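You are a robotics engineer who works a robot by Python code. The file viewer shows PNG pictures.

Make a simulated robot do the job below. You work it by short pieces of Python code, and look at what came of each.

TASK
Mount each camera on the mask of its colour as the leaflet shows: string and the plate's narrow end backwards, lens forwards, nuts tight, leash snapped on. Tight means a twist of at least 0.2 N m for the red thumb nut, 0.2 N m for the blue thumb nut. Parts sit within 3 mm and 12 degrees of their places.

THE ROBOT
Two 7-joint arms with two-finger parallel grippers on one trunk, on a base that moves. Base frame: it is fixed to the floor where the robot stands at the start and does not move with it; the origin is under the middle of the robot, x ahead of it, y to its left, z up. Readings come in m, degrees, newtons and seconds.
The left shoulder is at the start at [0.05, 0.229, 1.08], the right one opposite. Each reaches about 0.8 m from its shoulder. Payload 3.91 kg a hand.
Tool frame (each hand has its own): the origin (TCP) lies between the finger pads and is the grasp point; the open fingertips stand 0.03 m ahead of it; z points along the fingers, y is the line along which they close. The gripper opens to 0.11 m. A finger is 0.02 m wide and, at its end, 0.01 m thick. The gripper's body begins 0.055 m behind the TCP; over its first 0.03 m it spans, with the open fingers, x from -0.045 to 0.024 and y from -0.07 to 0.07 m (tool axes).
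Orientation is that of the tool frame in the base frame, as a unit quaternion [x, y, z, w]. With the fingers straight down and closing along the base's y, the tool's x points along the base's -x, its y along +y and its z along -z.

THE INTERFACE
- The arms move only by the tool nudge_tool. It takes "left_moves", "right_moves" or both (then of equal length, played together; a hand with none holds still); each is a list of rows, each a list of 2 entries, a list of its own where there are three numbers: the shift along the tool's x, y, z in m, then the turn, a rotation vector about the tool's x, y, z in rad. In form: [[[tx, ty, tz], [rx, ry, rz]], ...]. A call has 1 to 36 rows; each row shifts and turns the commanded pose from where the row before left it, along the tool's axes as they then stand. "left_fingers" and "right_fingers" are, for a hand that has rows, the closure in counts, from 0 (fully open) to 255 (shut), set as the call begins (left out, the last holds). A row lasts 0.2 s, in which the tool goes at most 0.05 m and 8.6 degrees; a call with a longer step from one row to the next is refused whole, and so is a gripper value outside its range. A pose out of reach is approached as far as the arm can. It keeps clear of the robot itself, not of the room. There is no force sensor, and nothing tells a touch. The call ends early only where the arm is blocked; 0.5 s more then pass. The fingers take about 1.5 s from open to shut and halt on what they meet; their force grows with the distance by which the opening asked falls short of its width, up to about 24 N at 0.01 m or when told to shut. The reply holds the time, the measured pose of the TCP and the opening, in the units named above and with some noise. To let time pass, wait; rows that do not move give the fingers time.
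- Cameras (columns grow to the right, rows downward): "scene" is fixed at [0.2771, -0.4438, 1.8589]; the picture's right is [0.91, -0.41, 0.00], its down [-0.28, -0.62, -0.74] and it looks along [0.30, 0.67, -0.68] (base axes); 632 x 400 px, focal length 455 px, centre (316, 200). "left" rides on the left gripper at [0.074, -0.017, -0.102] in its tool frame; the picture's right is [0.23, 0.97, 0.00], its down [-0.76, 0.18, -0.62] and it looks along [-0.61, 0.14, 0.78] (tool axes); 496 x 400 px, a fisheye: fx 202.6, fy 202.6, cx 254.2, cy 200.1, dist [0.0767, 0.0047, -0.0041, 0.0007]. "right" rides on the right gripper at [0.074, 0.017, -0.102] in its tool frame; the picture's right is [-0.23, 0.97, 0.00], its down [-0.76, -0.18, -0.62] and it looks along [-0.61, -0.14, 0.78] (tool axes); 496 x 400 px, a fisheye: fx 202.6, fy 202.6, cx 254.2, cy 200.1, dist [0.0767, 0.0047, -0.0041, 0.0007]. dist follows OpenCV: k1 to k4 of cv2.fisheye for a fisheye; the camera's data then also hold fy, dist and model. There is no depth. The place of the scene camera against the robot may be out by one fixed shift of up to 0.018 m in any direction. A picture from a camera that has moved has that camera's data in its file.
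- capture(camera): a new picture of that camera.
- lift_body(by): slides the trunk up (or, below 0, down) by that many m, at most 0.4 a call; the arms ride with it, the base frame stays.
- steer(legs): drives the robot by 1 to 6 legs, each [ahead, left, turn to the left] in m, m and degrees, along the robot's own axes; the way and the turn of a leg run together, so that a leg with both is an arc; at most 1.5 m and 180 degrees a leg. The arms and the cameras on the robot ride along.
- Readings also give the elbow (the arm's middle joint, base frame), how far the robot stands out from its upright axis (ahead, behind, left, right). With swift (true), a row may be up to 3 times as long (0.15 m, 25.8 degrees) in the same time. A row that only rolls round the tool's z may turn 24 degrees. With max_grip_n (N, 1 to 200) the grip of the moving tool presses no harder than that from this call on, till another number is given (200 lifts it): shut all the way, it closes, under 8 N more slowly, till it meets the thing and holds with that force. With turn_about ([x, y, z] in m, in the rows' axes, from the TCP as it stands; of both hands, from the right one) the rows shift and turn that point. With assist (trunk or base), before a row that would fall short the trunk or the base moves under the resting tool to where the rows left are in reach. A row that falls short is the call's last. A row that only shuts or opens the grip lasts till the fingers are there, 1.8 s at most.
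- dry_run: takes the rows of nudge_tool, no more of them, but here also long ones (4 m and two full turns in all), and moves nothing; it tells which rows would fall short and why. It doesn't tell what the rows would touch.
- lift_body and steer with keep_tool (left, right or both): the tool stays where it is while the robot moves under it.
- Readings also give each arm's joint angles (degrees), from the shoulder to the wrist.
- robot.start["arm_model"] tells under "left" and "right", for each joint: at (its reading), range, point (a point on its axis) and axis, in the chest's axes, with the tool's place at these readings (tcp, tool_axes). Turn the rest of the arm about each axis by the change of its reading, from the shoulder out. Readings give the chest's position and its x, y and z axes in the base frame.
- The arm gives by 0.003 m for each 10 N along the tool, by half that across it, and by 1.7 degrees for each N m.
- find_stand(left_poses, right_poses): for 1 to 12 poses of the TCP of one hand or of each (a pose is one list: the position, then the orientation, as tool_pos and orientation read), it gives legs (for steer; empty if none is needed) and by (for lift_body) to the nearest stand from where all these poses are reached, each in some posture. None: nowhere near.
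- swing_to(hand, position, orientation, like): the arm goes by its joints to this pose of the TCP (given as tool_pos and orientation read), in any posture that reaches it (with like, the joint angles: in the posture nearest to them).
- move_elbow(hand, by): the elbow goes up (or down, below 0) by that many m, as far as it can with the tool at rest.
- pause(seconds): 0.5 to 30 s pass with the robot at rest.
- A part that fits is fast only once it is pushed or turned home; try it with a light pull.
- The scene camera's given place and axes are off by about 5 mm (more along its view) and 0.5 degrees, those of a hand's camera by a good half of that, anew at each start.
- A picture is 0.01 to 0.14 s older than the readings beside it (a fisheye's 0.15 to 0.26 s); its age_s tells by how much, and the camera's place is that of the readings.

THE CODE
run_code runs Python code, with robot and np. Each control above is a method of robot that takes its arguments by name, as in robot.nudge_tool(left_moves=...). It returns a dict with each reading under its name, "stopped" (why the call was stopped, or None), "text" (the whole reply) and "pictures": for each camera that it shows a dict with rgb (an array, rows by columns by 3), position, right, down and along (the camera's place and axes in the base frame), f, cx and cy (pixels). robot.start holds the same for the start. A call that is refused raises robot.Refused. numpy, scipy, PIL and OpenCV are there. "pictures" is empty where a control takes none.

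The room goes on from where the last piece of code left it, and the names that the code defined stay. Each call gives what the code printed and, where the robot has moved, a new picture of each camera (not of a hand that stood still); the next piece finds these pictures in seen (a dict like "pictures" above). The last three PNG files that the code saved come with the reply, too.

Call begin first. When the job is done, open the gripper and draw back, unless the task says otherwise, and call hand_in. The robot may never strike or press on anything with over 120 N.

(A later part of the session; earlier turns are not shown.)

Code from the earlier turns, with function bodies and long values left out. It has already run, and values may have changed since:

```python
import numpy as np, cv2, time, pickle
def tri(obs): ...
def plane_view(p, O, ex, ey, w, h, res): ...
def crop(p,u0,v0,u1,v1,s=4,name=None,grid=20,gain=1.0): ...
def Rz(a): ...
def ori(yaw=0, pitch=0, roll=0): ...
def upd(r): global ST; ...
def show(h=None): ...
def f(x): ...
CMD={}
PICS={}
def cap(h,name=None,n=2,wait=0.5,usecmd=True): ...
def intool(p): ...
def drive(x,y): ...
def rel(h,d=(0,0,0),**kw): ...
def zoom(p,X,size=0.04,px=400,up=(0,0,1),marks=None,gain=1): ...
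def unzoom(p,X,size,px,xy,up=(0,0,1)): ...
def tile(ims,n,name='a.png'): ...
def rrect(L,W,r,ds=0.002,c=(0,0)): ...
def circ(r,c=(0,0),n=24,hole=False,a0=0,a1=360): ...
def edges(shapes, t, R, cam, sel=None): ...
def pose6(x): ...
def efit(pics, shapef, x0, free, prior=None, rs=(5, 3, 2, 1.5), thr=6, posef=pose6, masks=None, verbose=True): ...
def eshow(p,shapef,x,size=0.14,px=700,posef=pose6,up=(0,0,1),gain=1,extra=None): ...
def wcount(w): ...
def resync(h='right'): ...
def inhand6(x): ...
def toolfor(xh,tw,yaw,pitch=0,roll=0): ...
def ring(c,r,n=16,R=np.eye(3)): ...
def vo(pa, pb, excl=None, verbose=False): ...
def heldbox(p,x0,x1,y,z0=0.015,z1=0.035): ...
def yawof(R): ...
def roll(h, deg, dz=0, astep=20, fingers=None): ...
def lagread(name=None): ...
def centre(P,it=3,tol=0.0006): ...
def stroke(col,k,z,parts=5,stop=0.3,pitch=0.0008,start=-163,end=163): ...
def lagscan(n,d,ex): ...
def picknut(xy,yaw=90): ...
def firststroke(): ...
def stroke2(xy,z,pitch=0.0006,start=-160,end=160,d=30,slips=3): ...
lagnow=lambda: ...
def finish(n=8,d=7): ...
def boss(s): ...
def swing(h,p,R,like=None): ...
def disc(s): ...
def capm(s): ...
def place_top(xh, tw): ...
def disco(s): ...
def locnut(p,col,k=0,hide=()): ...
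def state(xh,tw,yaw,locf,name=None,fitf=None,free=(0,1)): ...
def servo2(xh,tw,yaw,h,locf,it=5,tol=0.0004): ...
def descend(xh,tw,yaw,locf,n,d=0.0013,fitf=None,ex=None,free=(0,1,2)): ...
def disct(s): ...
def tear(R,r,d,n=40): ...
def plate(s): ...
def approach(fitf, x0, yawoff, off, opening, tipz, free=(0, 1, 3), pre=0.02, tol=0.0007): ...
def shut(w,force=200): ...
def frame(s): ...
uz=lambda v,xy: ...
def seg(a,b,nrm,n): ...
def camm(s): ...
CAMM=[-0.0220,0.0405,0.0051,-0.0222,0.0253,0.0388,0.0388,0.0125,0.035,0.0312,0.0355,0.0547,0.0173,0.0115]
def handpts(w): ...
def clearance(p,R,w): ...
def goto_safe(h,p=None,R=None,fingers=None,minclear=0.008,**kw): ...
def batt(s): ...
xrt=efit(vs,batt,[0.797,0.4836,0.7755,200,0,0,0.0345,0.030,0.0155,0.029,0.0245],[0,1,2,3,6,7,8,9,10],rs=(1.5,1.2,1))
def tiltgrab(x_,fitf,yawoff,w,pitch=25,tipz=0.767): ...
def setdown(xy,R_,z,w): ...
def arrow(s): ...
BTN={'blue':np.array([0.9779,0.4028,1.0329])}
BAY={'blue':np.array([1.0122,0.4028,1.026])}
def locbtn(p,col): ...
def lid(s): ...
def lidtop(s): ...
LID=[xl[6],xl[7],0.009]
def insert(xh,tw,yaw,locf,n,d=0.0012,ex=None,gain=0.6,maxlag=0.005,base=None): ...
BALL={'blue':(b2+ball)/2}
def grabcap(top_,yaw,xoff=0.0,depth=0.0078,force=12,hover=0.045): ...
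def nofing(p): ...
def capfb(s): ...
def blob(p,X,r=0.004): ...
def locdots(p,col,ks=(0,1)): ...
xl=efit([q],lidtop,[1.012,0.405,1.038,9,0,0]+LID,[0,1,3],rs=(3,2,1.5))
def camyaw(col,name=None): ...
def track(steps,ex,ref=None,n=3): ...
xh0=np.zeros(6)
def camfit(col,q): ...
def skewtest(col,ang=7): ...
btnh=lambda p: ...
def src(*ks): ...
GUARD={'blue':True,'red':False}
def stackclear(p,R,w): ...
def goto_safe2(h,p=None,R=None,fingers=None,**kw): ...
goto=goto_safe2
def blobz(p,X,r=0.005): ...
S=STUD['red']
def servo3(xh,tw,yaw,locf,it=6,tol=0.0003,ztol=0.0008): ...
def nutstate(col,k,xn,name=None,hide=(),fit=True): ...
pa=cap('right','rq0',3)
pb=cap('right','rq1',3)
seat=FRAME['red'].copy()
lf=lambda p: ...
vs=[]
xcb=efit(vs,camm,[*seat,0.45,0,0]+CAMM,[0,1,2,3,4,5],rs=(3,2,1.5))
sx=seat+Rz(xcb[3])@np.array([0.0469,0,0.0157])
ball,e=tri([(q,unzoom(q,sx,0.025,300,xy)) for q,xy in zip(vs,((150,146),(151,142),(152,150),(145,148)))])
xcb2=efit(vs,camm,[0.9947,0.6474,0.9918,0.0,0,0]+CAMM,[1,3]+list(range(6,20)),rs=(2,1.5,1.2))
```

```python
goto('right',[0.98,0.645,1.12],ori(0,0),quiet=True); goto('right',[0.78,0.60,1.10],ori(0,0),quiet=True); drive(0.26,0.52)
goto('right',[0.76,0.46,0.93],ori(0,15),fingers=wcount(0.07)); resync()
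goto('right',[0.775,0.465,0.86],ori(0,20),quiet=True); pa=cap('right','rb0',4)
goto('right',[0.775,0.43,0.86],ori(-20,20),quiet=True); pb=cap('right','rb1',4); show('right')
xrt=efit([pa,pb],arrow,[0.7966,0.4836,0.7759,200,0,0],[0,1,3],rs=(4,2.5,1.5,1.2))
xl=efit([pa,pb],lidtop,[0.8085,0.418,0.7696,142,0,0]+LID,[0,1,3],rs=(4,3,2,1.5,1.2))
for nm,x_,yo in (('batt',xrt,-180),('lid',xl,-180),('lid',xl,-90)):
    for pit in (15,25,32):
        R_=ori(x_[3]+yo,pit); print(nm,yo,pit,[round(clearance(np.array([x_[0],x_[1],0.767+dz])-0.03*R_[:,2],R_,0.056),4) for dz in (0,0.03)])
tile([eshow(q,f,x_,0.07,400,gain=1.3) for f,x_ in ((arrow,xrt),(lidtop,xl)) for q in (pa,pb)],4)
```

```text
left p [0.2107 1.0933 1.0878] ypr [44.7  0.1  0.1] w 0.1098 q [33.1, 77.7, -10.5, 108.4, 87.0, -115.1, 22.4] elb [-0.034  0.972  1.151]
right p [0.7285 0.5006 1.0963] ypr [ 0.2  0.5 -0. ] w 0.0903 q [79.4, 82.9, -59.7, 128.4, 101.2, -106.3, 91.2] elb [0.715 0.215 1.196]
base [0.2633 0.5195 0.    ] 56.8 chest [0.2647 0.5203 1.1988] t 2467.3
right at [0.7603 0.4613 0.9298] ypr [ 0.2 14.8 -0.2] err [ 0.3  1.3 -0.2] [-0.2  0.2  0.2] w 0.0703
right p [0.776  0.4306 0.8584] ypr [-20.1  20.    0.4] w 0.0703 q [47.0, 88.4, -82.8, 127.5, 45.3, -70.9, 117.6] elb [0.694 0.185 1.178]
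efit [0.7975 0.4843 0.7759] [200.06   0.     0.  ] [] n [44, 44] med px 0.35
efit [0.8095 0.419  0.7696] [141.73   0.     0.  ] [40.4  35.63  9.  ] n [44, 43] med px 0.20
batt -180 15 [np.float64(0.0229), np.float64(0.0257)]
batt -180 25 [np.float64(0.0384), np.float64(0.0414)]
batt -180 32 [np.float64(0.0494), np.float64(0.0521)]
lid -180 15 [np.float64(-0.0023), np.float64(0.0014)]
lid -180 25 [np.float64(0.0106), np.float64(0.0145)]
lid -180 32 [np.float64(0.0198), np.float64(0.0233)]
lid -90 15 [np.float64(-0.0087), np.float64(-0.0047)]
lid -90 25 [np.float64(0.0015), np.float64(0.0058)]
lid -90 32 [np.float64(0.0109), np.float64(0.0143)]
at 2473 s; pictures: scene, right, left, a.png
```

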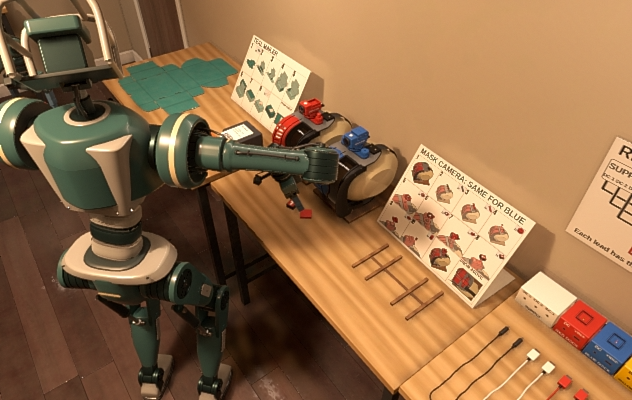

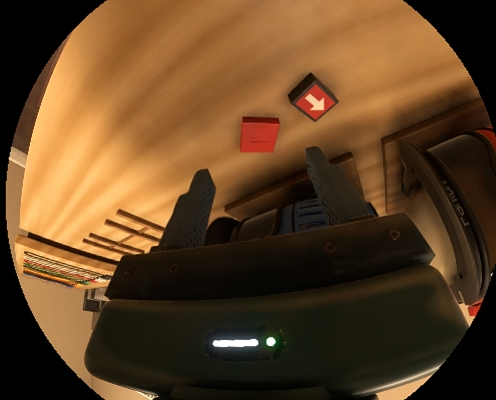

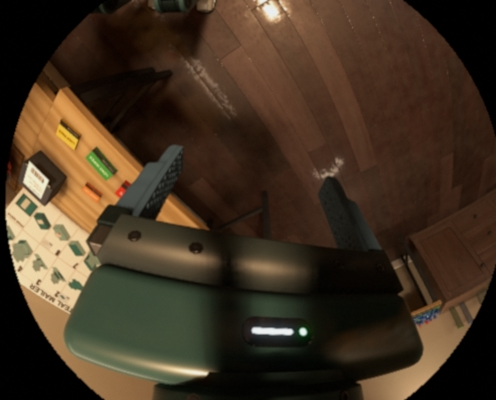

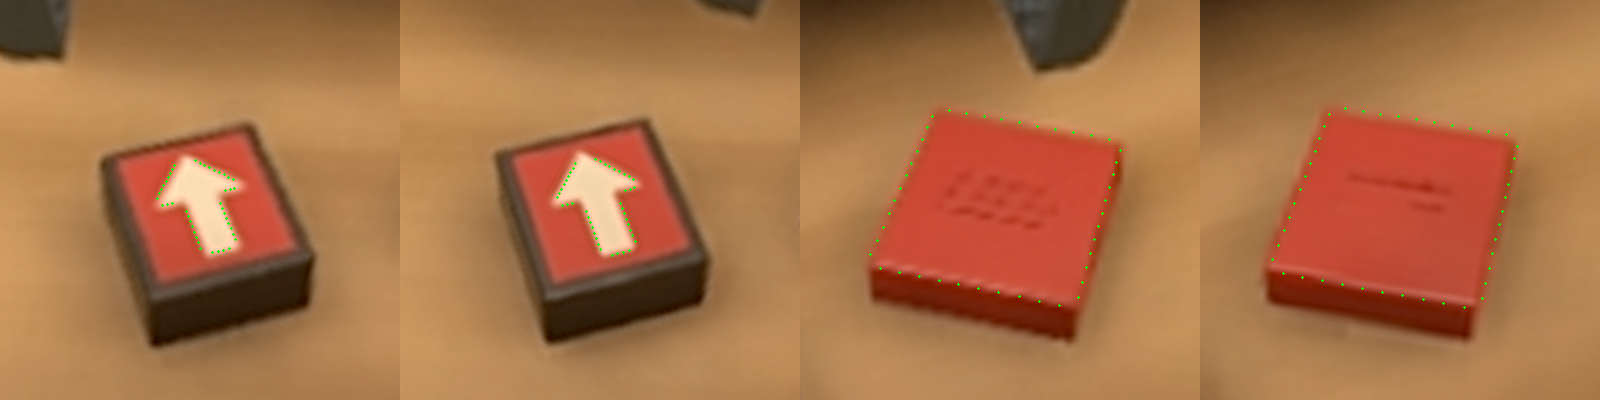

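```python
def tiltgrab2(x_,fitf,yawoff,w,opening,pitch=25,tipz=0.767,fwd=0.002):
    R_=ori(x_[3]+yawoff,pitch); fw=Rz(x_[3]+yawoff)[:,0]
    tg=lambda x_:np.array([x_[0],x_[1],tipz])+fwd*fw-0.03*R_[:,2]
    goto('right',tg(x_)+[-0.02,0,0.07],R_,fingers=wcount(opening),quiet=True); resync()
    goto('right',tg(x_)+[0,0,0.025],step=0.012,quiet=True); p=cap('right',None,3)
    x_=efit([p],fitf,x_,[0,1,3],rs=(3,2,1.5,1)); R_=ori(x_[3]+yawoff,pitch); CMD['right']=p['tool']
    goto('right',tg(x_)+[0,0,0.001],R_,step=0.006); p=cap('right',None,2,usecmd=False); e=tg(x_)-p['tool'][0]; print('e',e*1000)
    if np.linalg.norm(e)>0.0012: rel('right',e*0.8,quiet=True); p=cap('right',None,2,usecmd=False)
    shut(w); rel('right',(-0.004,0,0.025),step=0.008,quiet=True)
    return p['tool'][0][2],R_,eshow(p,fitf,x_,0.08,450,gain=1.3)
zg,Rg,im0=tiltgrab2(xrt,arrow,-180,0.030,0.044)
p=cap('right',None,2); tile([im0,crop(p,190,100,330,230,3.5 if False else 3,grid=0)],2); show('right')
goto('right',[0.73,0.49,0.83],quiet=True)
setdown((0.705,0.52),ori(0,25),zg,0.030); show('right')
```

```text
efit [0.7978 0.4836 0.7759] [200.1   0.    0. ] [] n [44] med px 0.09
right at [0.7871 0.4809 0.7947] ypr [19.8 25.2  0.2] err [-0.7  0.9 -0.5] [ 0.2 -0.1 -0.2] w 0.0429
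e [ 1.1858 -1.3626 -0.7442]
opening 0.0294
right p [0.7854 0.4789 0.8194] ypr [20.3 25.3  0.1] w 0.0294 q [45.2, 83.3, -88.9, 122.3, 28.5, -53.5, 89.9] elb [0.707 0.202 1.161]
right at [0.6932 0.5222 0.8351] ypr [ 0.1 25.2 -0.2] err [0.8 2.2 0.5] [-0.2 -0.2  0. ] w 0.0294
right at [0.6912 0.5174 0.7988] ypr [ 0.2 25.2 -0.2] err [-1.1 -2.6  0.2] [-0.  -0.1  0.1] w 0.0294
right at [0.6915 0.5174 0.7953] ypr [ 0.2 25.2 -0.1] err [-0.8 -2.6  1.1] [ 0.1 -0.1  0.1] w 0.0294
right p [0.6919 0.517  0.8445] ypr [ 0.1 25.   0.2] w 0.0437 q [43.7, 69.1, -86.5, 135.5, 26.7, -86.7, 119.6] elb [0.725 0.254 1.107]
at 2493 s; pictures: scene, right, a.png
```

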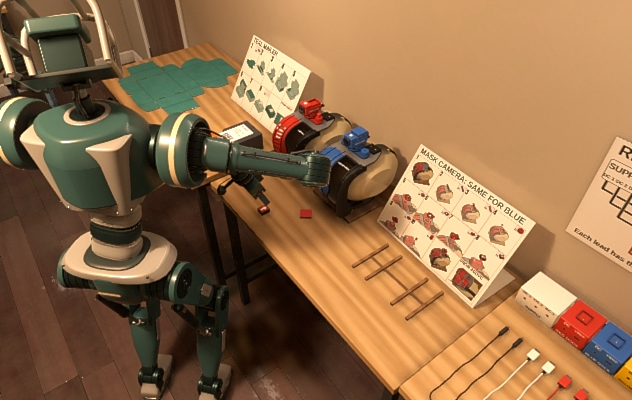

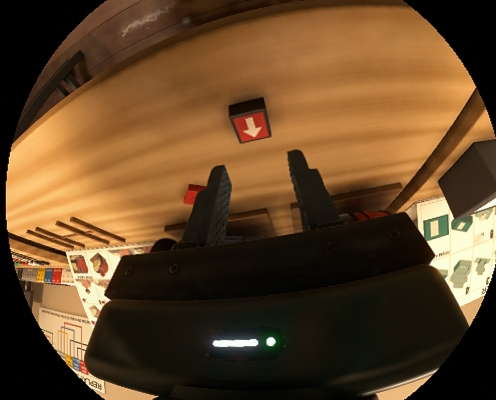

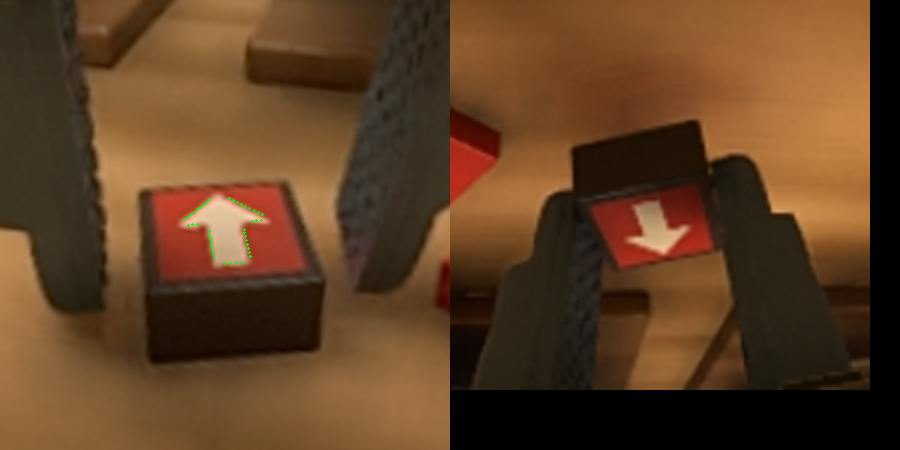

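```python
goto('right',[0.73,0.46,0.87],ori(-20,30),quiet=True)
zg,Rg,im0=tiltgrab2(xl,lidtop,-180,0.036,0.050,pitch=33,tipz=0.7672,fwd=0.005)
p=cap('right',None,2); tile([im0,crop(p,190,100,330,230,3,grid=0)],2); show('right')
goto('right',[0.73,0.425,0.825],quiet=True)
setdown((0.715,0.41),ori(-20,33),zg,0.036); show('right')
```

```text
efit [0.8107 0.4181 0.7696] [141.77   0.     0.  ] [40.4  35.63  9.  ] n [44] med px 0.17
right at [0.8016 0.426  0.7921] ypr [-38.3  33.1   0.1] err [-0.2  0.9 -1.3] [ 0.  -0.2  0. ] w 0.05
e [ 0.0079 -0.2877 -0.4591]
opening 0.0353
right p [0.7964 0.4252 0.8184] ypr [-38.3  33.1   0.1] w 0.0353 q [45.1, 75.7, -85.9, 117.8, 35.4, -85.6, 139.4] elb [0.714 0.233 1.128]
right at [0.6975 0.4166 0.8315] ypr [-20.3  33.    0.2] err [-2.2  1.  -1.3] [ 0.1 -0.1 -0.1] w 0.0353
right at [0.7018 0.4156 0.7966] ypr [-20.4  33.1   0. ] err [ 2.1  0.1 -0.2] [ 0.   0.  -0.1] w 0.0353
right at [0.7012 0.415  0.7942] ypr [-20.4  33.1   0. ] err [ 1.6 -0.5  1.5] [ 0.   0.  -0.1] w 0.0353
right p [0.7017 0.4161 0.8427] ypr [-20.3  33.1  -0. ] w 0.0493 q [36.5, 81.1, -90.0, 139.5, 18.2, -89.7, 140.0] elb [0.703 0.204 1.14 ]
at 2513 s; pictures: scene, right, a.png
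```

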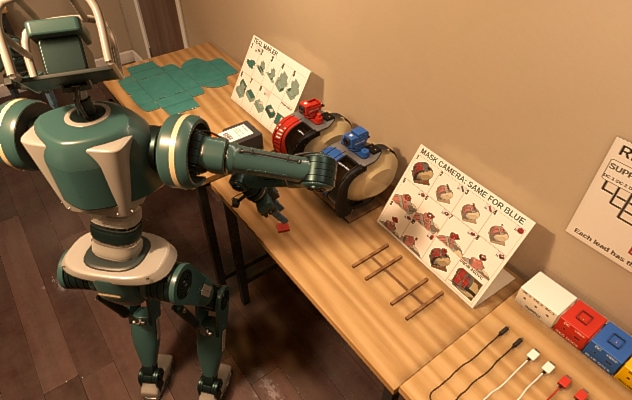

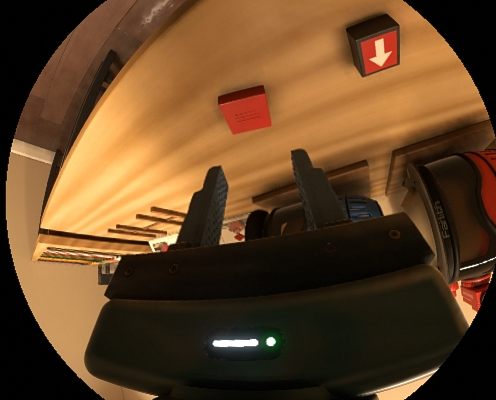

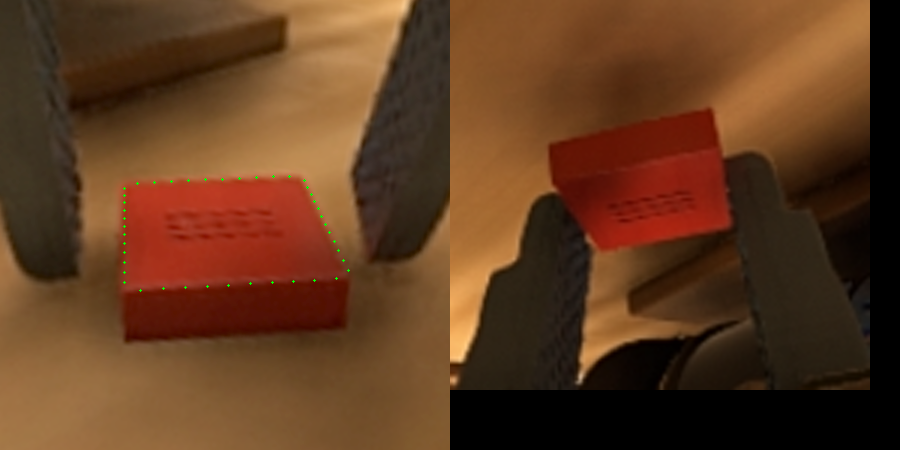

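```python
goto('right',[0.72,0.43,0.87],ori(10,0),quiet=True); goto('right',[0.73,0.44,0.84],ori(90,0),quiet=True); pa=cap('right','rl0',5)
goto('right',[0.71,0.54,0.84],ori(90,0),quiet=True); pb=cap('right','rl1',4)
goto('right',[0.695,0.525,0.84],ori(180,0),quiet=True); pc=cap('right','rl2',4); show('right')
xl=efit([pa],lidtop,[0.711,0.411,0.7696,-20,0,0]+LID,[0,1,3],rs=(6,4,3,2,1.5,1.2))
xrt=efit([pb,pc],arrow,[0.7025,0.518,0.7759,180,0,0],[0,1,2,3],rs=(4,2.5,1.5,1.2))
def partview(p,x_,size=0.05,res=0.0001):
    t,R=pose6(x_); return plane_view(p,t,-R[:,1],-R[:,0],size,size,res)
qb=locdots(PICS['w4'],'blue'); xb_=efit([qb],lidtop,[1.011,0.405,1.0372,9,0,0]+LID,[0,1,3],rs=(3,2,1.5))
tile([partview(pa,xl),partview(qb,xb_),eshow(pc,arrow,xrt,0.06,500)],3)
```

```text
right p [0.6949 0.5247 0.8407] ypr [-179.9   -0.    -0.1] w 0.0493 q [53.7, 73.6, -86.2, 125.1, 62.7, -71.2, -79.7] elb [0.727 0.245 1.135]
efit [0.7105 0.4116 0.7696] [-19.55   0.     0.  ] [40.4  35.63  9.  ] n [41] med px 0.27
efit [0.7007 0.518  0.775 ] [179.74   0.     0.  ] [] n [44, 44] med px 0.24
efit [1.0108 0.4052 1.0372] [9.08 0.   0.  ] [40.4  35.63  9.  ] n [36] med px 0.48
at 2523 s; pictures: scene, right, a.png
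```

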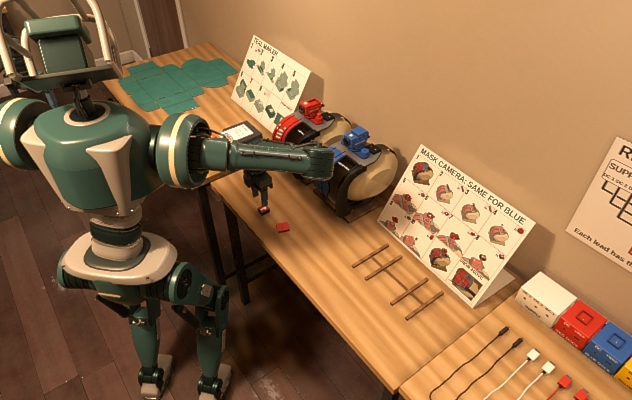

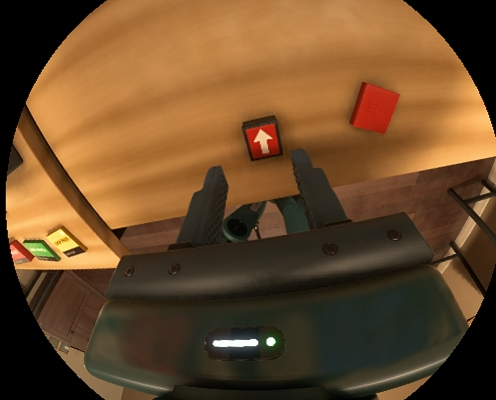

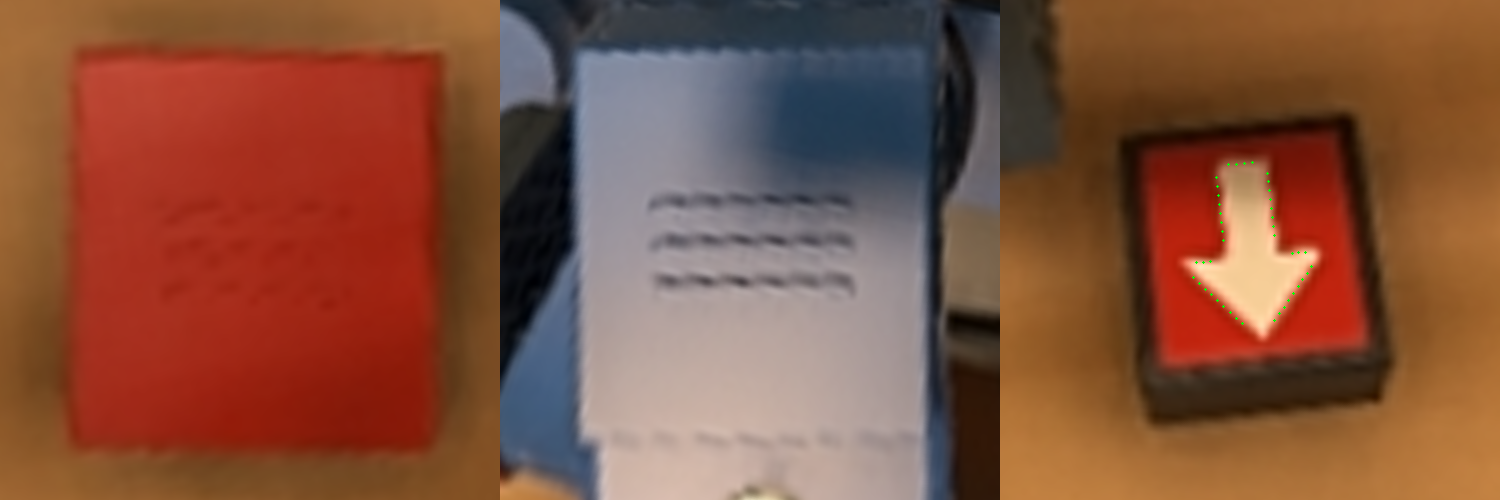

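```python
xrt[2]=0.7757
xh,p=approach(arrow,xrt,0,(0,0),0.046,0.7705); print(xh[:6])
shut(0.030); rel('right',(0,0,0.03),step=0.006,quiet=True); p=cap('right','rbt4',4); t=intool(p)
xh=efit([t],arrow,xh,[0,1,3],posef=inhand6,rs=(2,1.5))
x_=efit([t],arrow,xh,[0,1,2,3],posef=inhand6,rs=(2,1.5))
xb_=efit([intool(PICS['bt4'])],arrow,xh,[0,1,2,3],posef=inhand6,rs=(3,2,1.5))
tile([eshow(q_,arrow,y_,0.06,500,posef=inhand6,up=(0,0,-1),gain=1.3,extra=[inhand6(y_)[0]+inhand6(y_)[1]@np.array([a*0.0168,b*0.0148,c]) for a in(-1,1) for b in (-1,1) for c in (0,-0.0155)]) for q_,y_ in ((t,xh),(intool(PICS['bt4']),xb_))],2)
```

```text
right at [0.7009 0.5178 0.8366] ypr [-179.9   -0.    -0.1] err [ 0.2 -0.2  1.1] [ 0.1 -0.   0.4] w 0.0456
efit [0.7001 0.518  0.7757] [179.82   0.     0.  ] [] n [44] med px 0.08
grip point - tcp [-0.44  0.53 -2.87] yaw err -0.0
grip point - tcp [ 0.47 -0.25 -0.21] yaw err 0.4
[   0.0004    0.0003    0.025  -179.5999    0.        0.    ]
opening 0.0291
efit [ 0.0005 -0.0001  0.025 ] [-179.82    0.      0.  ] [] n [44] med px 0.09
efit [ 0.0005 -0.0001  0.025 ] [-179.83    0.      0.  ] [] n [44] med px 0.09
efit [-0.0004 -0.0002  0.0256] [-180.69    0.      0.  ] [] n [44] med px 0.09
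at 2533 s; pictures: scene, right, a.png
```

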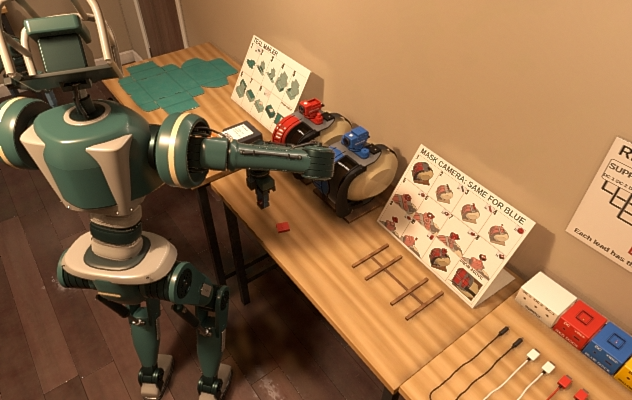

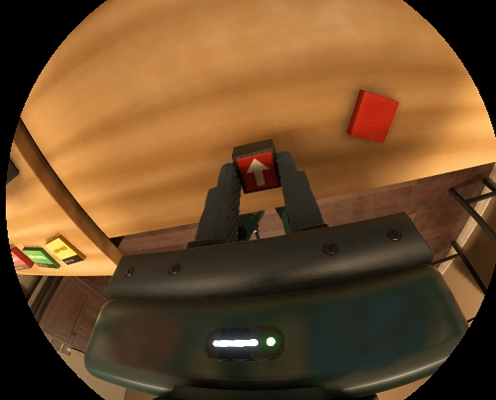

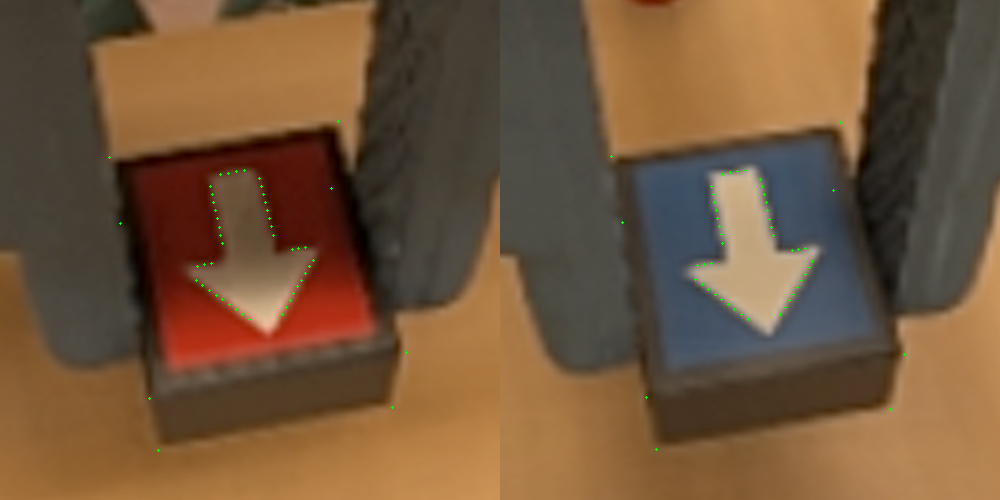

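```python
goto('right',[0.72,0.53,0.95],ori(120,0),quiet=True); goto('right',[0.75,0.55,1.11],ori(40,0),quiet=True); drive(0.32,0.62)
GUARD['red']=False; YC=0.15
goto('right',[0.86,0.64,1.11],ori(0,0),quiet=True)
seat=BAY['red']+[0,0,0.008]
P_,R_=toolfor(xh,seat+[0,0,0.045],YC); goto('right',P_,R_); resync(); show('right')
lf=lambda p:locbtn(p,'red')
P_,R_=toolfor(xh,seat+[0,0,0.02],YC); goto('right',P_,R_,step=0.008,quiet=True)
q=servo2(xh,seat,YC,0.0105,lf,7,tol=0.00035)
x_=efit([intool(cap('right',None,3))],arrow,xh,[0,1,2,3],posef=inhand6,rs=(2,1.5))
rim=BAY['red']+np.c_[rrect(0.036,0.0316,0.0005,(10,8,0))[0],np.zeros(36)]
tile([zoom(q,seat,0.11,600,gain=1.2,marks=np.vstack([rim,ring(BTN['red'],0.005),ring([*S[1][:2],0.9909],0.012,24)]))],1)
```

```text
left p [0.2658 1.1933 1.0864] ypr [44.7  0.1  0.1] w 0.1098 q [32.5, 77.6, -10.0, 108.5, 86.8, -115.0, 22.4] elb [0.024 1.071 1.155]
right p [0.8079 0.6495 1.1091] ypr [40.2 -0.2 -0.1] w 0.0291 q [82.6, 71.3, -61.5, 118.8, 98.6, -110.0, 52.9] elb [0.802 0.369 1.194]
base [0.3205 0.6215 0.    ] 56.8 chest [0.3194 0.6202 1.1999] t 2539.7
right at [1.0081 0.6445 1.1047] ypr [ 0.1  0.1 -0.2] err [ 0.3 -3.   0.7] [-0.2 -0.1  0.1] w 0.0291
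right p [1.008  0.6446 1.105 ] ypr [ 0.1  0.1 -0.1] w 0.0291 q [85.5, 59.5, -64.1, 70.1, 79.8, -109.7, 52.7] elb [0.821 0.434 1.193]
part - seat mm [-2.73  3.32 20.  ] yaw -0.4 loc-cmd [-2.8  3.4  0. ] w 0.0291 
part - seat mm [ 0.68 -0.54 10.68] yaw -0.4 loc-cmd [-2.1  2.8  0.2] w 0.0291 
part - seat mm [ 0.02  0.24 10.2 ] yaw -0.4 loc-cmd [-2.3  3.2 -0.2] w 0.0291 
efit [ 0.0004 -0.0001  0.0251] [-179.81    0.      0.  ] [] n [44] med px 0.08
at 2549 s; pictures: scene, right, left, a.png
```

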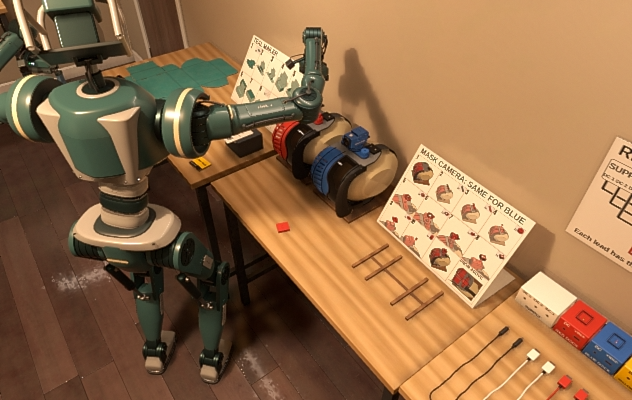

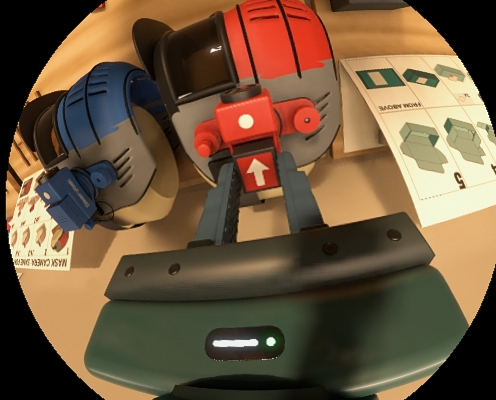

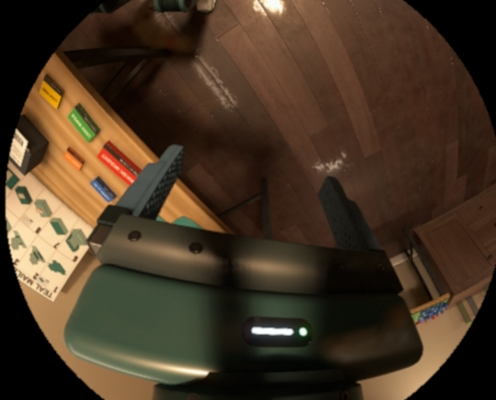

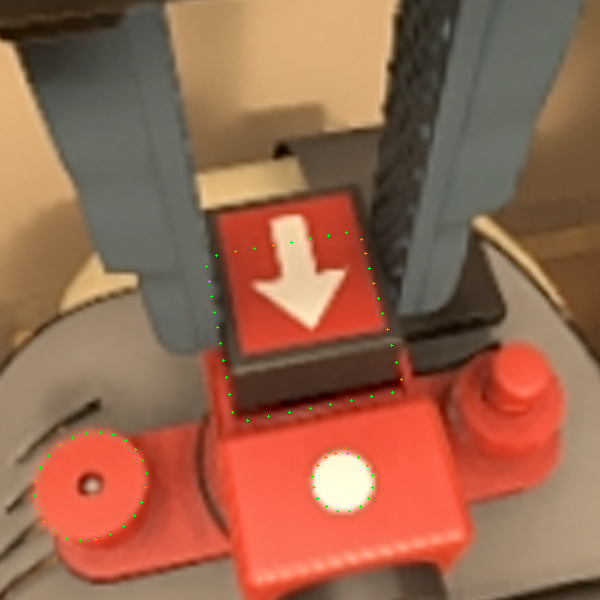

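```python
ex=heldbox(q,-0.03,0.055,0.022,0.022,0.05)
q=insert(xh,seat,YC,lf,4,d=0.0012,ex=ex,maxlag=0.002,base=0.0,gain=0.4)
if q['tool'][0][2]-CMD['right'][0][2]<0.002: q=insert(xh,seat,YC,lf,7,d=0.0012,ex=ex,maxlag=0.0028,base=0.0,gain=0.0)
```

```text
part - seat mm [ 0.06  0.14 10.21] yaw -0.4 loc-cmd [-2.2  3.1 -0.2] w 0.0291 
part - seat mm [0.11 0.17 9.51] yaw -0.4 loc-cmd [-2.2  3.1  0.3] w 0.0291 
      moved [-0.04  0.03 -0.59] [ 0.01 -0.01 -0.01]
part - seat mm [-0.04  0.09  9.06] yaw -0.4 loc-cmd [-2.3  3.1  1.1] w 0.0291 
      moved [ 0.03 -0.07 -0.84] [0.03 0.03 0.03]
part - seat mm [-0.07  0.09  8.37] yaw -0.4 loc-cmd [-2.4  3.1  1.6] w 0.0291 
      moved [ 0.01 -0.08 -0.75] [ 0.03 -0.    0.  ]
part - seat mm [-0.09  0.11  7.63] yaw -0.4 loc-cmd [-2.4  3.1  2.1] w 0.0291 
      moved [ 0.09  0.05 -0.72] [0.   0.01 0.02]
resists
at 2555 s; pictures: scene, right
```

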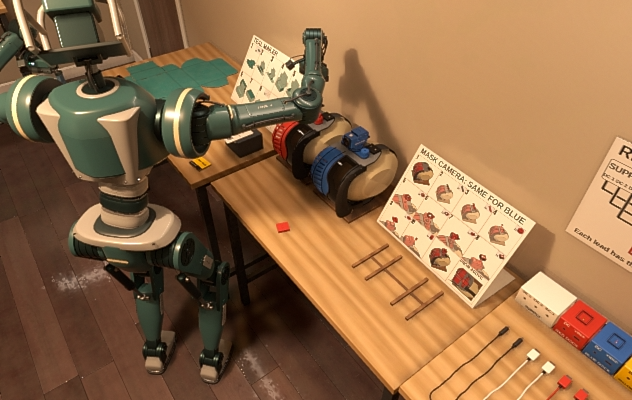

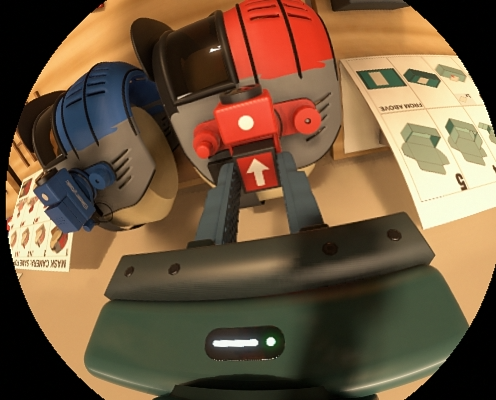

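```python
pa=cap('right',None,2,usecmd=False)
for i in range(9):
    rel('right',(0,0,-0.0012),n=2,quiet=True,tol=0.02); q,e,dy=state(xh,seat,YC,lf,'last',fitf=arrow,free=(0,1,2)); dp,da=vo(pa,PICS['last'],ex); pa=PICS['last']; print('      moved',(dp*1000).round(2),da.round(2))
    if q['tool'][0][2]-CMD['right'][0][2]>0.0036: break
```

```text
part - seat mm [-0.08  0.03  6.5 ] yaw -0.4 loc-cmd [-2.4  3.   2.1] w 0.0291 slip [-0.14 -0.03  0.11]
      moved [-0.02 -0.1  -0.99] [ 0.06 -0.03 -0.  ]
part - seat mm [-0.1   0.03  6.12] yaw -0.4 loc-cmd [-2.4  3.   2.9] w 0.0291 slip [-0.22 -0.04  0.24]
      moved [-0.01 -0.08 -0.42] [ 0.05 -0.06 -0.  ]
part - seat mm [0.04 0.   4.64] yaw -0.4 loc-cmd [-2.3  3.   2.7] w 0.0291 slip [-0.14 -0.03  0.11]
      moved [-0.04 -0.03 -0.77] [ 0.06 -0.04  0.  ]
part - seat mm [-0.23  0.03  4.67] yaw -0.4 loc-cmd [-2.6  3.   3.9] w 0.0291 slip [-0.17 -0.03  0.16]
      moved [-0.02 -0.05 -0.79] [ 0.05 -0.03 -0.02]
at 2560 s; pictures: scene, right
```

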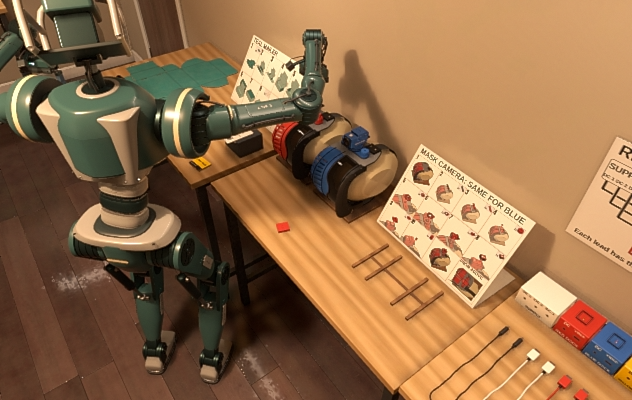

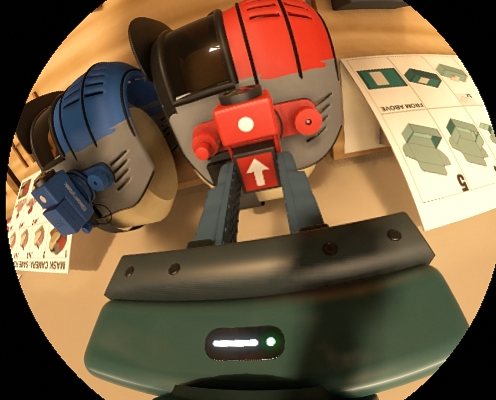

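```python
still=0
for i in range(10):
    rel('right',(0,0,-0.0012),n=2,quiet=True,tol=0.02); q,e,dy=state(xh,seat,YC,lf,'last',fitf=arrow,free=(0,1,2)); dp,da=vo(pa,PICS['last'],ex); pa=PICS['last']; print('      moved',(dp*1000).round(2),da.round(2))
    still=still+1 if dp[2]>-0.00025 else 0
    if still>=2 or q['tool'][0][2]-CMD['right'][0][2]>0.007: break
```

```text
part - seat mm [-0.25  0.03  4.43] yaw -0.4 loc-cmd [-2.6  3.   4.9] w 0.0291 slip [-0.14 -0.03  0.11]
      moved [ 0.03  0.01 -0.27] [ 0.01 -0.01  0.  ]
part - seat mm [ 0.21 -0.14  1.23] yaw -0.4 loc-cmd [-2.1  2.8  2.9] w 0.0291 slip [-0.12 -0.02  0.06]
      moved [ 0.25 -0.04 -1.88] [-0.    0.17  0.  ]
part - seat mm [ 0.   -0.04  0.74] yaw -0.3 loc-cmd [-2.4  2.9  3.6] w 0.0291 slip [-0.17 -0.04  0.16]
      moved [ 0.11 -0.03 -1.01] [ 0.    0.06 -0.01]
part - seat mm [-0.05 -0.05 -0.29] yaw -0.4 loc-cmd [-2.4  2.9  3.7] w 0.0291 slip [-0.12 -0.02  0.07]
      moved [ 0.21 -0.09 -1.34] [0.04 0.12 0.01]
part - seat mm [ 0.   -0.06 -0.39] yaw -0.4 loc-cmd [-2.4  2.9  4.8] w 0.0291 slip [-0.02 -0.   -0.12]
      moved [-0.32  0.05 -0.18] [-0.02 -0.1  -0.06]
part - seat mm [ 0.2  -0.12 -1.15] yaw -0.4 loc-cmd [-2.2  2.8  5.3] w 0.0291 slip [-0.15 -0.03  0.12]
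      moved [-0.18 -0.07  0.04] [ 0.04 -0.1  -0.01]
at 2566 s; pictures: scene, right
```

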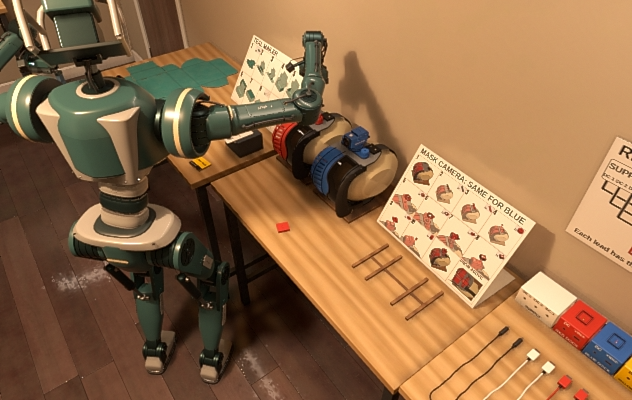

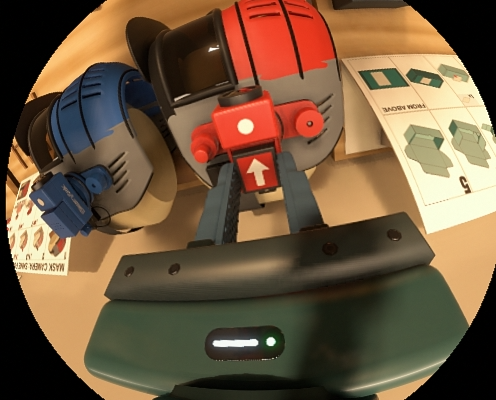

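```python
ref,p=track([-0.0013,-0.0013,0.002,0.002],ex)
goto('right',fingers=wcount(0.04),hold=4,quiet=True,tol=0.02)
rel('right',(0,0,0.012),step=0.004,quiet=True,tol=0.02); resync()
tgt=np.array([BAY['red'][0],BAY['red'][1],1.0585]); q=servo2(xh0,tgt,180,0.0,lf,4,tol=0.0005)
def slidetest(col,fitf,x0,w,force=1.5,d=0.002,n=3,locf=None,ex=None):
    goto('right',fingers=wcount(w+0.004),hold=3,quiet=True,max_grip_n=force); goto('right',fingers=255,hold=8,quiet=True,max_grip_n=force); print('w',ST['right_width'])
    ref=cap('right',None,4,usecmd=False); a=efit([intool(ref)],fitf,x0,[0,1],posef=inhand6,rs=(4,3,2,1.5),verbose=False); b=a
    for i in range(n):
        ref,p=track([d],ex,ref=ref); b=efit([intool(p)],fitf,b,[1,2],posef=inhand6,rs=(4,3,2,1.5),verbose=False); print('   part sank in the hand by mm %.2f'%((b[2]-a[2])*1000))
    return ref,p
ref,p=slidetest('red',arrow,[0,0,0.025,180,0,0],0.030,ex=ex,n=2)
tile([zoom(intool(x),(0,0,0.03),0.08,500,up=(0,0,-1),gain=1.3) for x in (ref,p)],2)
```

```text
cmd [ 0.   0.  -1.3] moved [ 0.03 -0.12 -0.12] turn [0.12 0.03 0.03] read-cmd [-2.8  3.   6.4] w 0.0291
cmd [ 0.   0.  -2.6] moved [-0.02 -0.15 -0.04] turn [ 0.11 -0.08 -0.  ] read-cmd [-3.   3.   7.8] w 0.0291
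cmd [ 0.   0.  -0.6] moved [ 0.29  0.07 -0.05] turn [-0.03  0.19  0.08] read-cmd [-1.8  4.2  7.3] w 0.0291
cmd [0.  0.  1.4] moved [ 0.11  0.1  -0.08] turn [-0.03  0.06  0.02] read-cmd [-2.   3.9  5.1] w 0.0291
part - seat mm [0.11 0.93 7.68] yaw -0.5 loc-cmd [ 1.   0.1 -0. ] w 0.0403 
part - seat mm [-0.51 -0.03  0.9 ] yaw -0.0 loc-cmd [0.5 0.1 0.9] w 0.0403 
part - seat mm [ 0.17 -0.39  0.36] yaw 0.1 loc-cmd [ 0.8 -0.3  0.9] w 0.0403 
w 0.0299
cmd [0. 0. 2.] moved [-0.    0.06  0.93] turn [ 0.    0.01 -0.03] read-cmd [ 1.1  0.4 -2. ] w 0.03
   part sank in the hand by mm 0.98
cmd [0. 0. 2.] moved [-0.1   0.13  4.86] turn [ 0.01 -0.26  0.42] read-cmd [2.2 0.7 0.8] w 0.03
   part sank in the hand by mm 5.49
at 2585 s; pictures: scene, right, a.png
```

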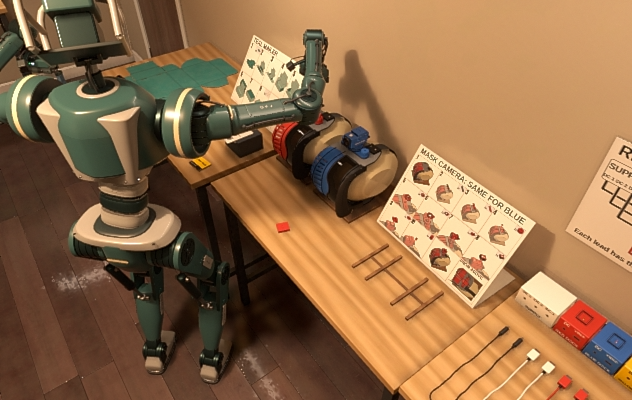

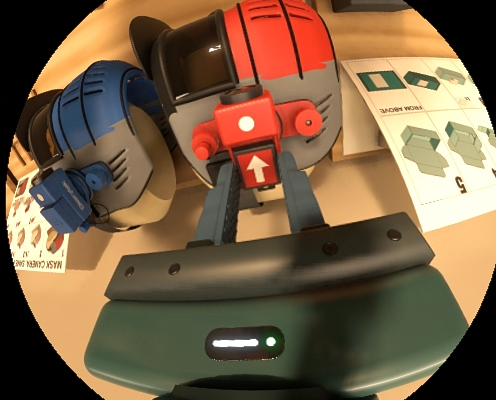

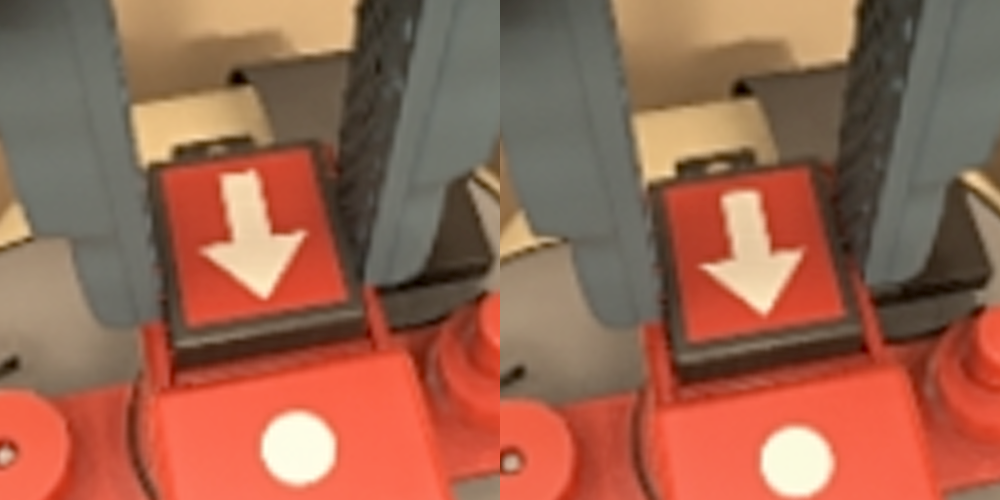

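```python
goto('right',fingers=wcount(0.05),hold=4,quiet=True,max_grip_n=200)
rel('right',(0,0,0.055),step=0.012,quiet=True); resync(); GUARD['red']=True
goto('right',[0.78,0.58,1.11],ori(0,0),quiet=True); drive(0.26,0.50)
goto('right',[0.72,0.42,0.92],ori(-19.6,0),quiet=True); resync(); goto('right',[0.7105,0.4116,0.85],quiet=True); p=cap('right',None,3)
xl=efit([p],lidtop,xl,[0,1,3],rs=(5,4,3,2,1.5,1.2))
xh,p=approach(lidtop,xl,0,(0,0),0.05,0.7632); print(xh[:6])
shut(0.036); rel('right',(0,0,0.03),step=0.006,quiet=True); p=cap('right','rld4',4); t=intool(p)
xh=efit([t],lidtop,xh,[0,1,3],posef=inhand6,rs=(2,1.5,1.2))
x_=efit([t],lid,xh,[0,1,3],posef=inhand6,rs=(2,1.5,1.2))
x_=efit([t],lid,xh,[0,1,2,3,4],posef=inhand6,rs=(2,1.5,1.2))
tile([eshow(t,lidtop,xh,0.07,500,posef=inhand6,up=(0,0,-1),gain=1.3),eshow(t,lid,x_,0.07,500,posef=inhand6,up=(0,0,-1),gain=1.3)],2)
```

```text
left p [0.2041 1.0715 1.0871] ypr [44.7  0.1  0.1] w 0.1098 q [31.7, 77.8, -9.8, 108.6, 86.8, -114.4, 22.3] elb [-0.04   0.95   1.154]
right p [0.7201 0.4575 1.1092] ypr [-0.1  0.1 -0.4] w 0.0497 q [79.0, 87.4, -57.4, 129.7, 103.8, -107.1, 89.0] elb [0.695 0.174 1.206]
base [0.261  0.4992 0.    ] 56.9 chest [0.2584 0.4986 1.2029] t 2592.9
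efit [0.7115 0.4119 0.7696] [-19.45   0.     0.  ] [40.4  35.63  9.  ] n [44] med px 0.20
right at [0.7115 0.4129 0.8258] ypr [-19.9  -0.    0. ] err [ 0.   1.  -2.4] [ 0.   0.  -0.4] w 0.0497
efit [0.7112 0.4123 0.7696] [-19.83   0.     0.  ] [40.4  35.63  9.  ] n [44] med px 0.27
grip point - tcp [-0.55  0.06 -5.16] yaw err -0.3
grip point - tcp [0.19 0.35 0.64] yaw err -0.6
[ -0.0002   0.0003   0.023  179.4311   0.       0.    ]
opening 0.0356
efit [-0.0002 -0.0004  0.023 ] [178.36   0.     0.  ] [40.4  35.63  9.  ] n [20] med px 0.20
efit [-0.0001  0.0001  0.023 ] [179.85   0.     0.  ] [40.4  35.63  9.  ] n [21] med px 0.14
efit [-0.0001  0.0001  0.0227] [179.78   1.41   0.  ] [40.4  35.63  9.  ] n [22] med px 0.10
at 2607 s; pictures: scene, right, left, a.png
```

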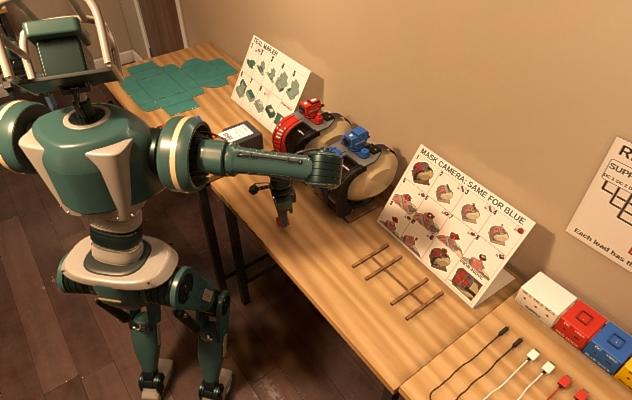

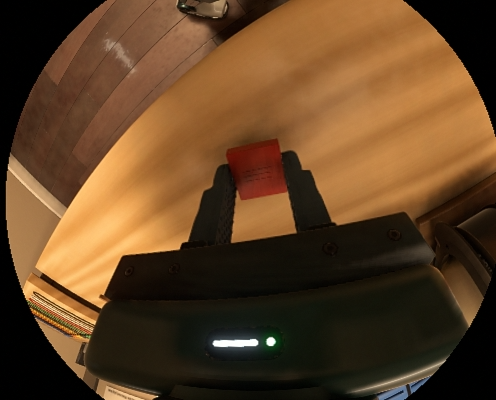

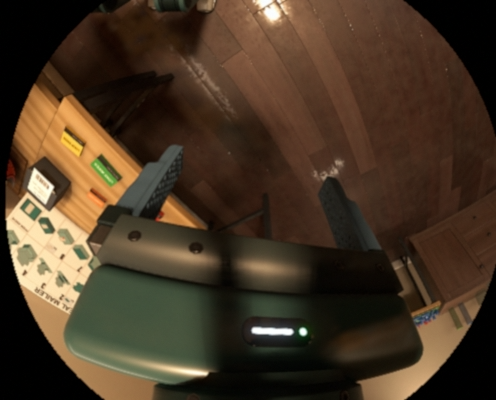

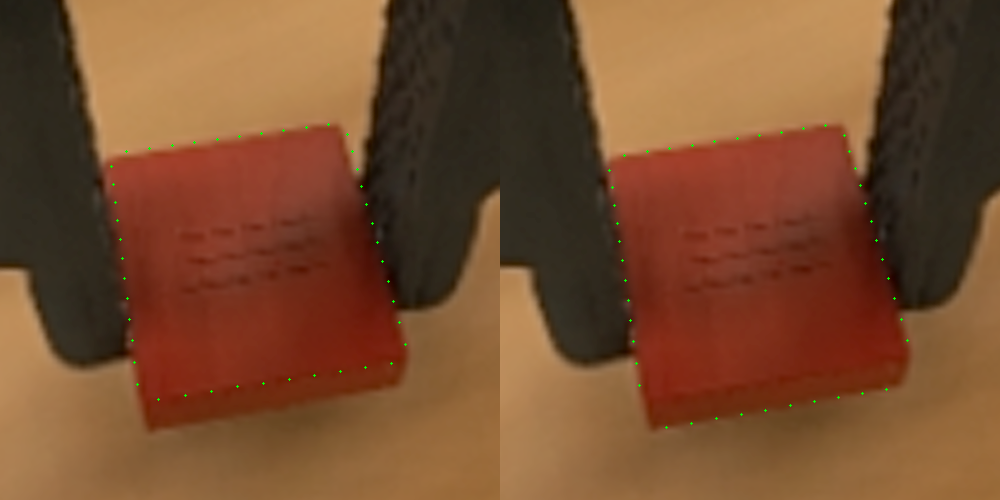

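```python
xh[:4]=[-0.0001,0.0,0.023,180]
goto('right',[0.73,0.47,0.95],ori(0,0),quiet=True); goto('right',[0.75,0.53,1.11],ori(0,0),quiet=True); drive(0.32,0.62)
goto('right',[0.86,0.64,1.11],ori(0,0),quiet=True); GUARD['red']=False
seat=np.array([1.0070,0.6474,1.0372])
P_,R_=toolfor(xh,seat+[0,0,0.04],YC); goto('right',P_,R_); upd(robot.pause(seconds=0.7)); resync()
P_,R_=toolfor(xh,seat+[0,0,0.02],YC); goto('right',P_,R_,step=0.008,quiet=True)
p=cap('right',None,4); t=intool(p); x_=efit([t],lid,xh,[0,1,3],posef=inhand6,rs=(3,2,1.5,1.2)); x2=efit([t],lid,xh,[0,1,2,3,4],posef=inhand6,rs=(3,2,1.5,1.2))
q=servo2(xh,seat,YC,0.009,lf,7,tol=0.00035)
tile([eshow(t,lidtop,xh,0.07,500,posef=inhand6,up=(0,0,-1),gain=1.3),zoom(q,seat,0.09,500,gain=1.2,marks=ring(BTN['red'],0.005))],2)
```

```text
left p [0.2647 1.1936 1.088 ] ypr [44.7 -0.1  0.1] w 0.1098 q [31.7, 77.8, -9.8, 108.6, 86.8, -114.4, 22.3] elb [0.02  1.07  1.154]
right p [0.8127 0.6494 1.1091] ypr [ 0.2 -0.5  0. ] w 0.0356 q [76.2, 70.8, -54.8, 117.7, 97.0, -111.7, 91.3] elb [0.8   0.371 1.185]
base [0.3223 0.6211 0.    ] 56.9 chest [0.3191 0.621  1.2025] t 2613.2
right at [1.0072 0.6473 1.1009] ypr [ 0.3  0.1 -0. ] err [ 0.3 -0.1  0.7] [-0.  -0.1  0.2] w 0.0356
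efit [-0.     -0.0002  0.023 ] [179.62   0.     0.  ] [40.4  35.63  9.  ] n [19] med px 0.27
efit [0.0013 0.0003 0.0219] [181.11  -2.51   0.  ] [40.4  35.63  9.  ] n [20] med px 0.05
part - seat mm [-1.04  0.42 20.35] yaw -0.2 loc-cmd [-1.   0.4  0.4] w 0.0356 
part - seat mm [ 0.14 -0.01  7.41] yaw -0.2 loc-cmd [-0.9  0.4 -1.2] w 0.0356 
part - seat mm [ 0.19 -0.13  9.3 ] yaw -0.2 loc-cmd [-0.7  0.2 -0.9] w 0.0356
at 2622 s; pictures: scene, right, left, a.png
```

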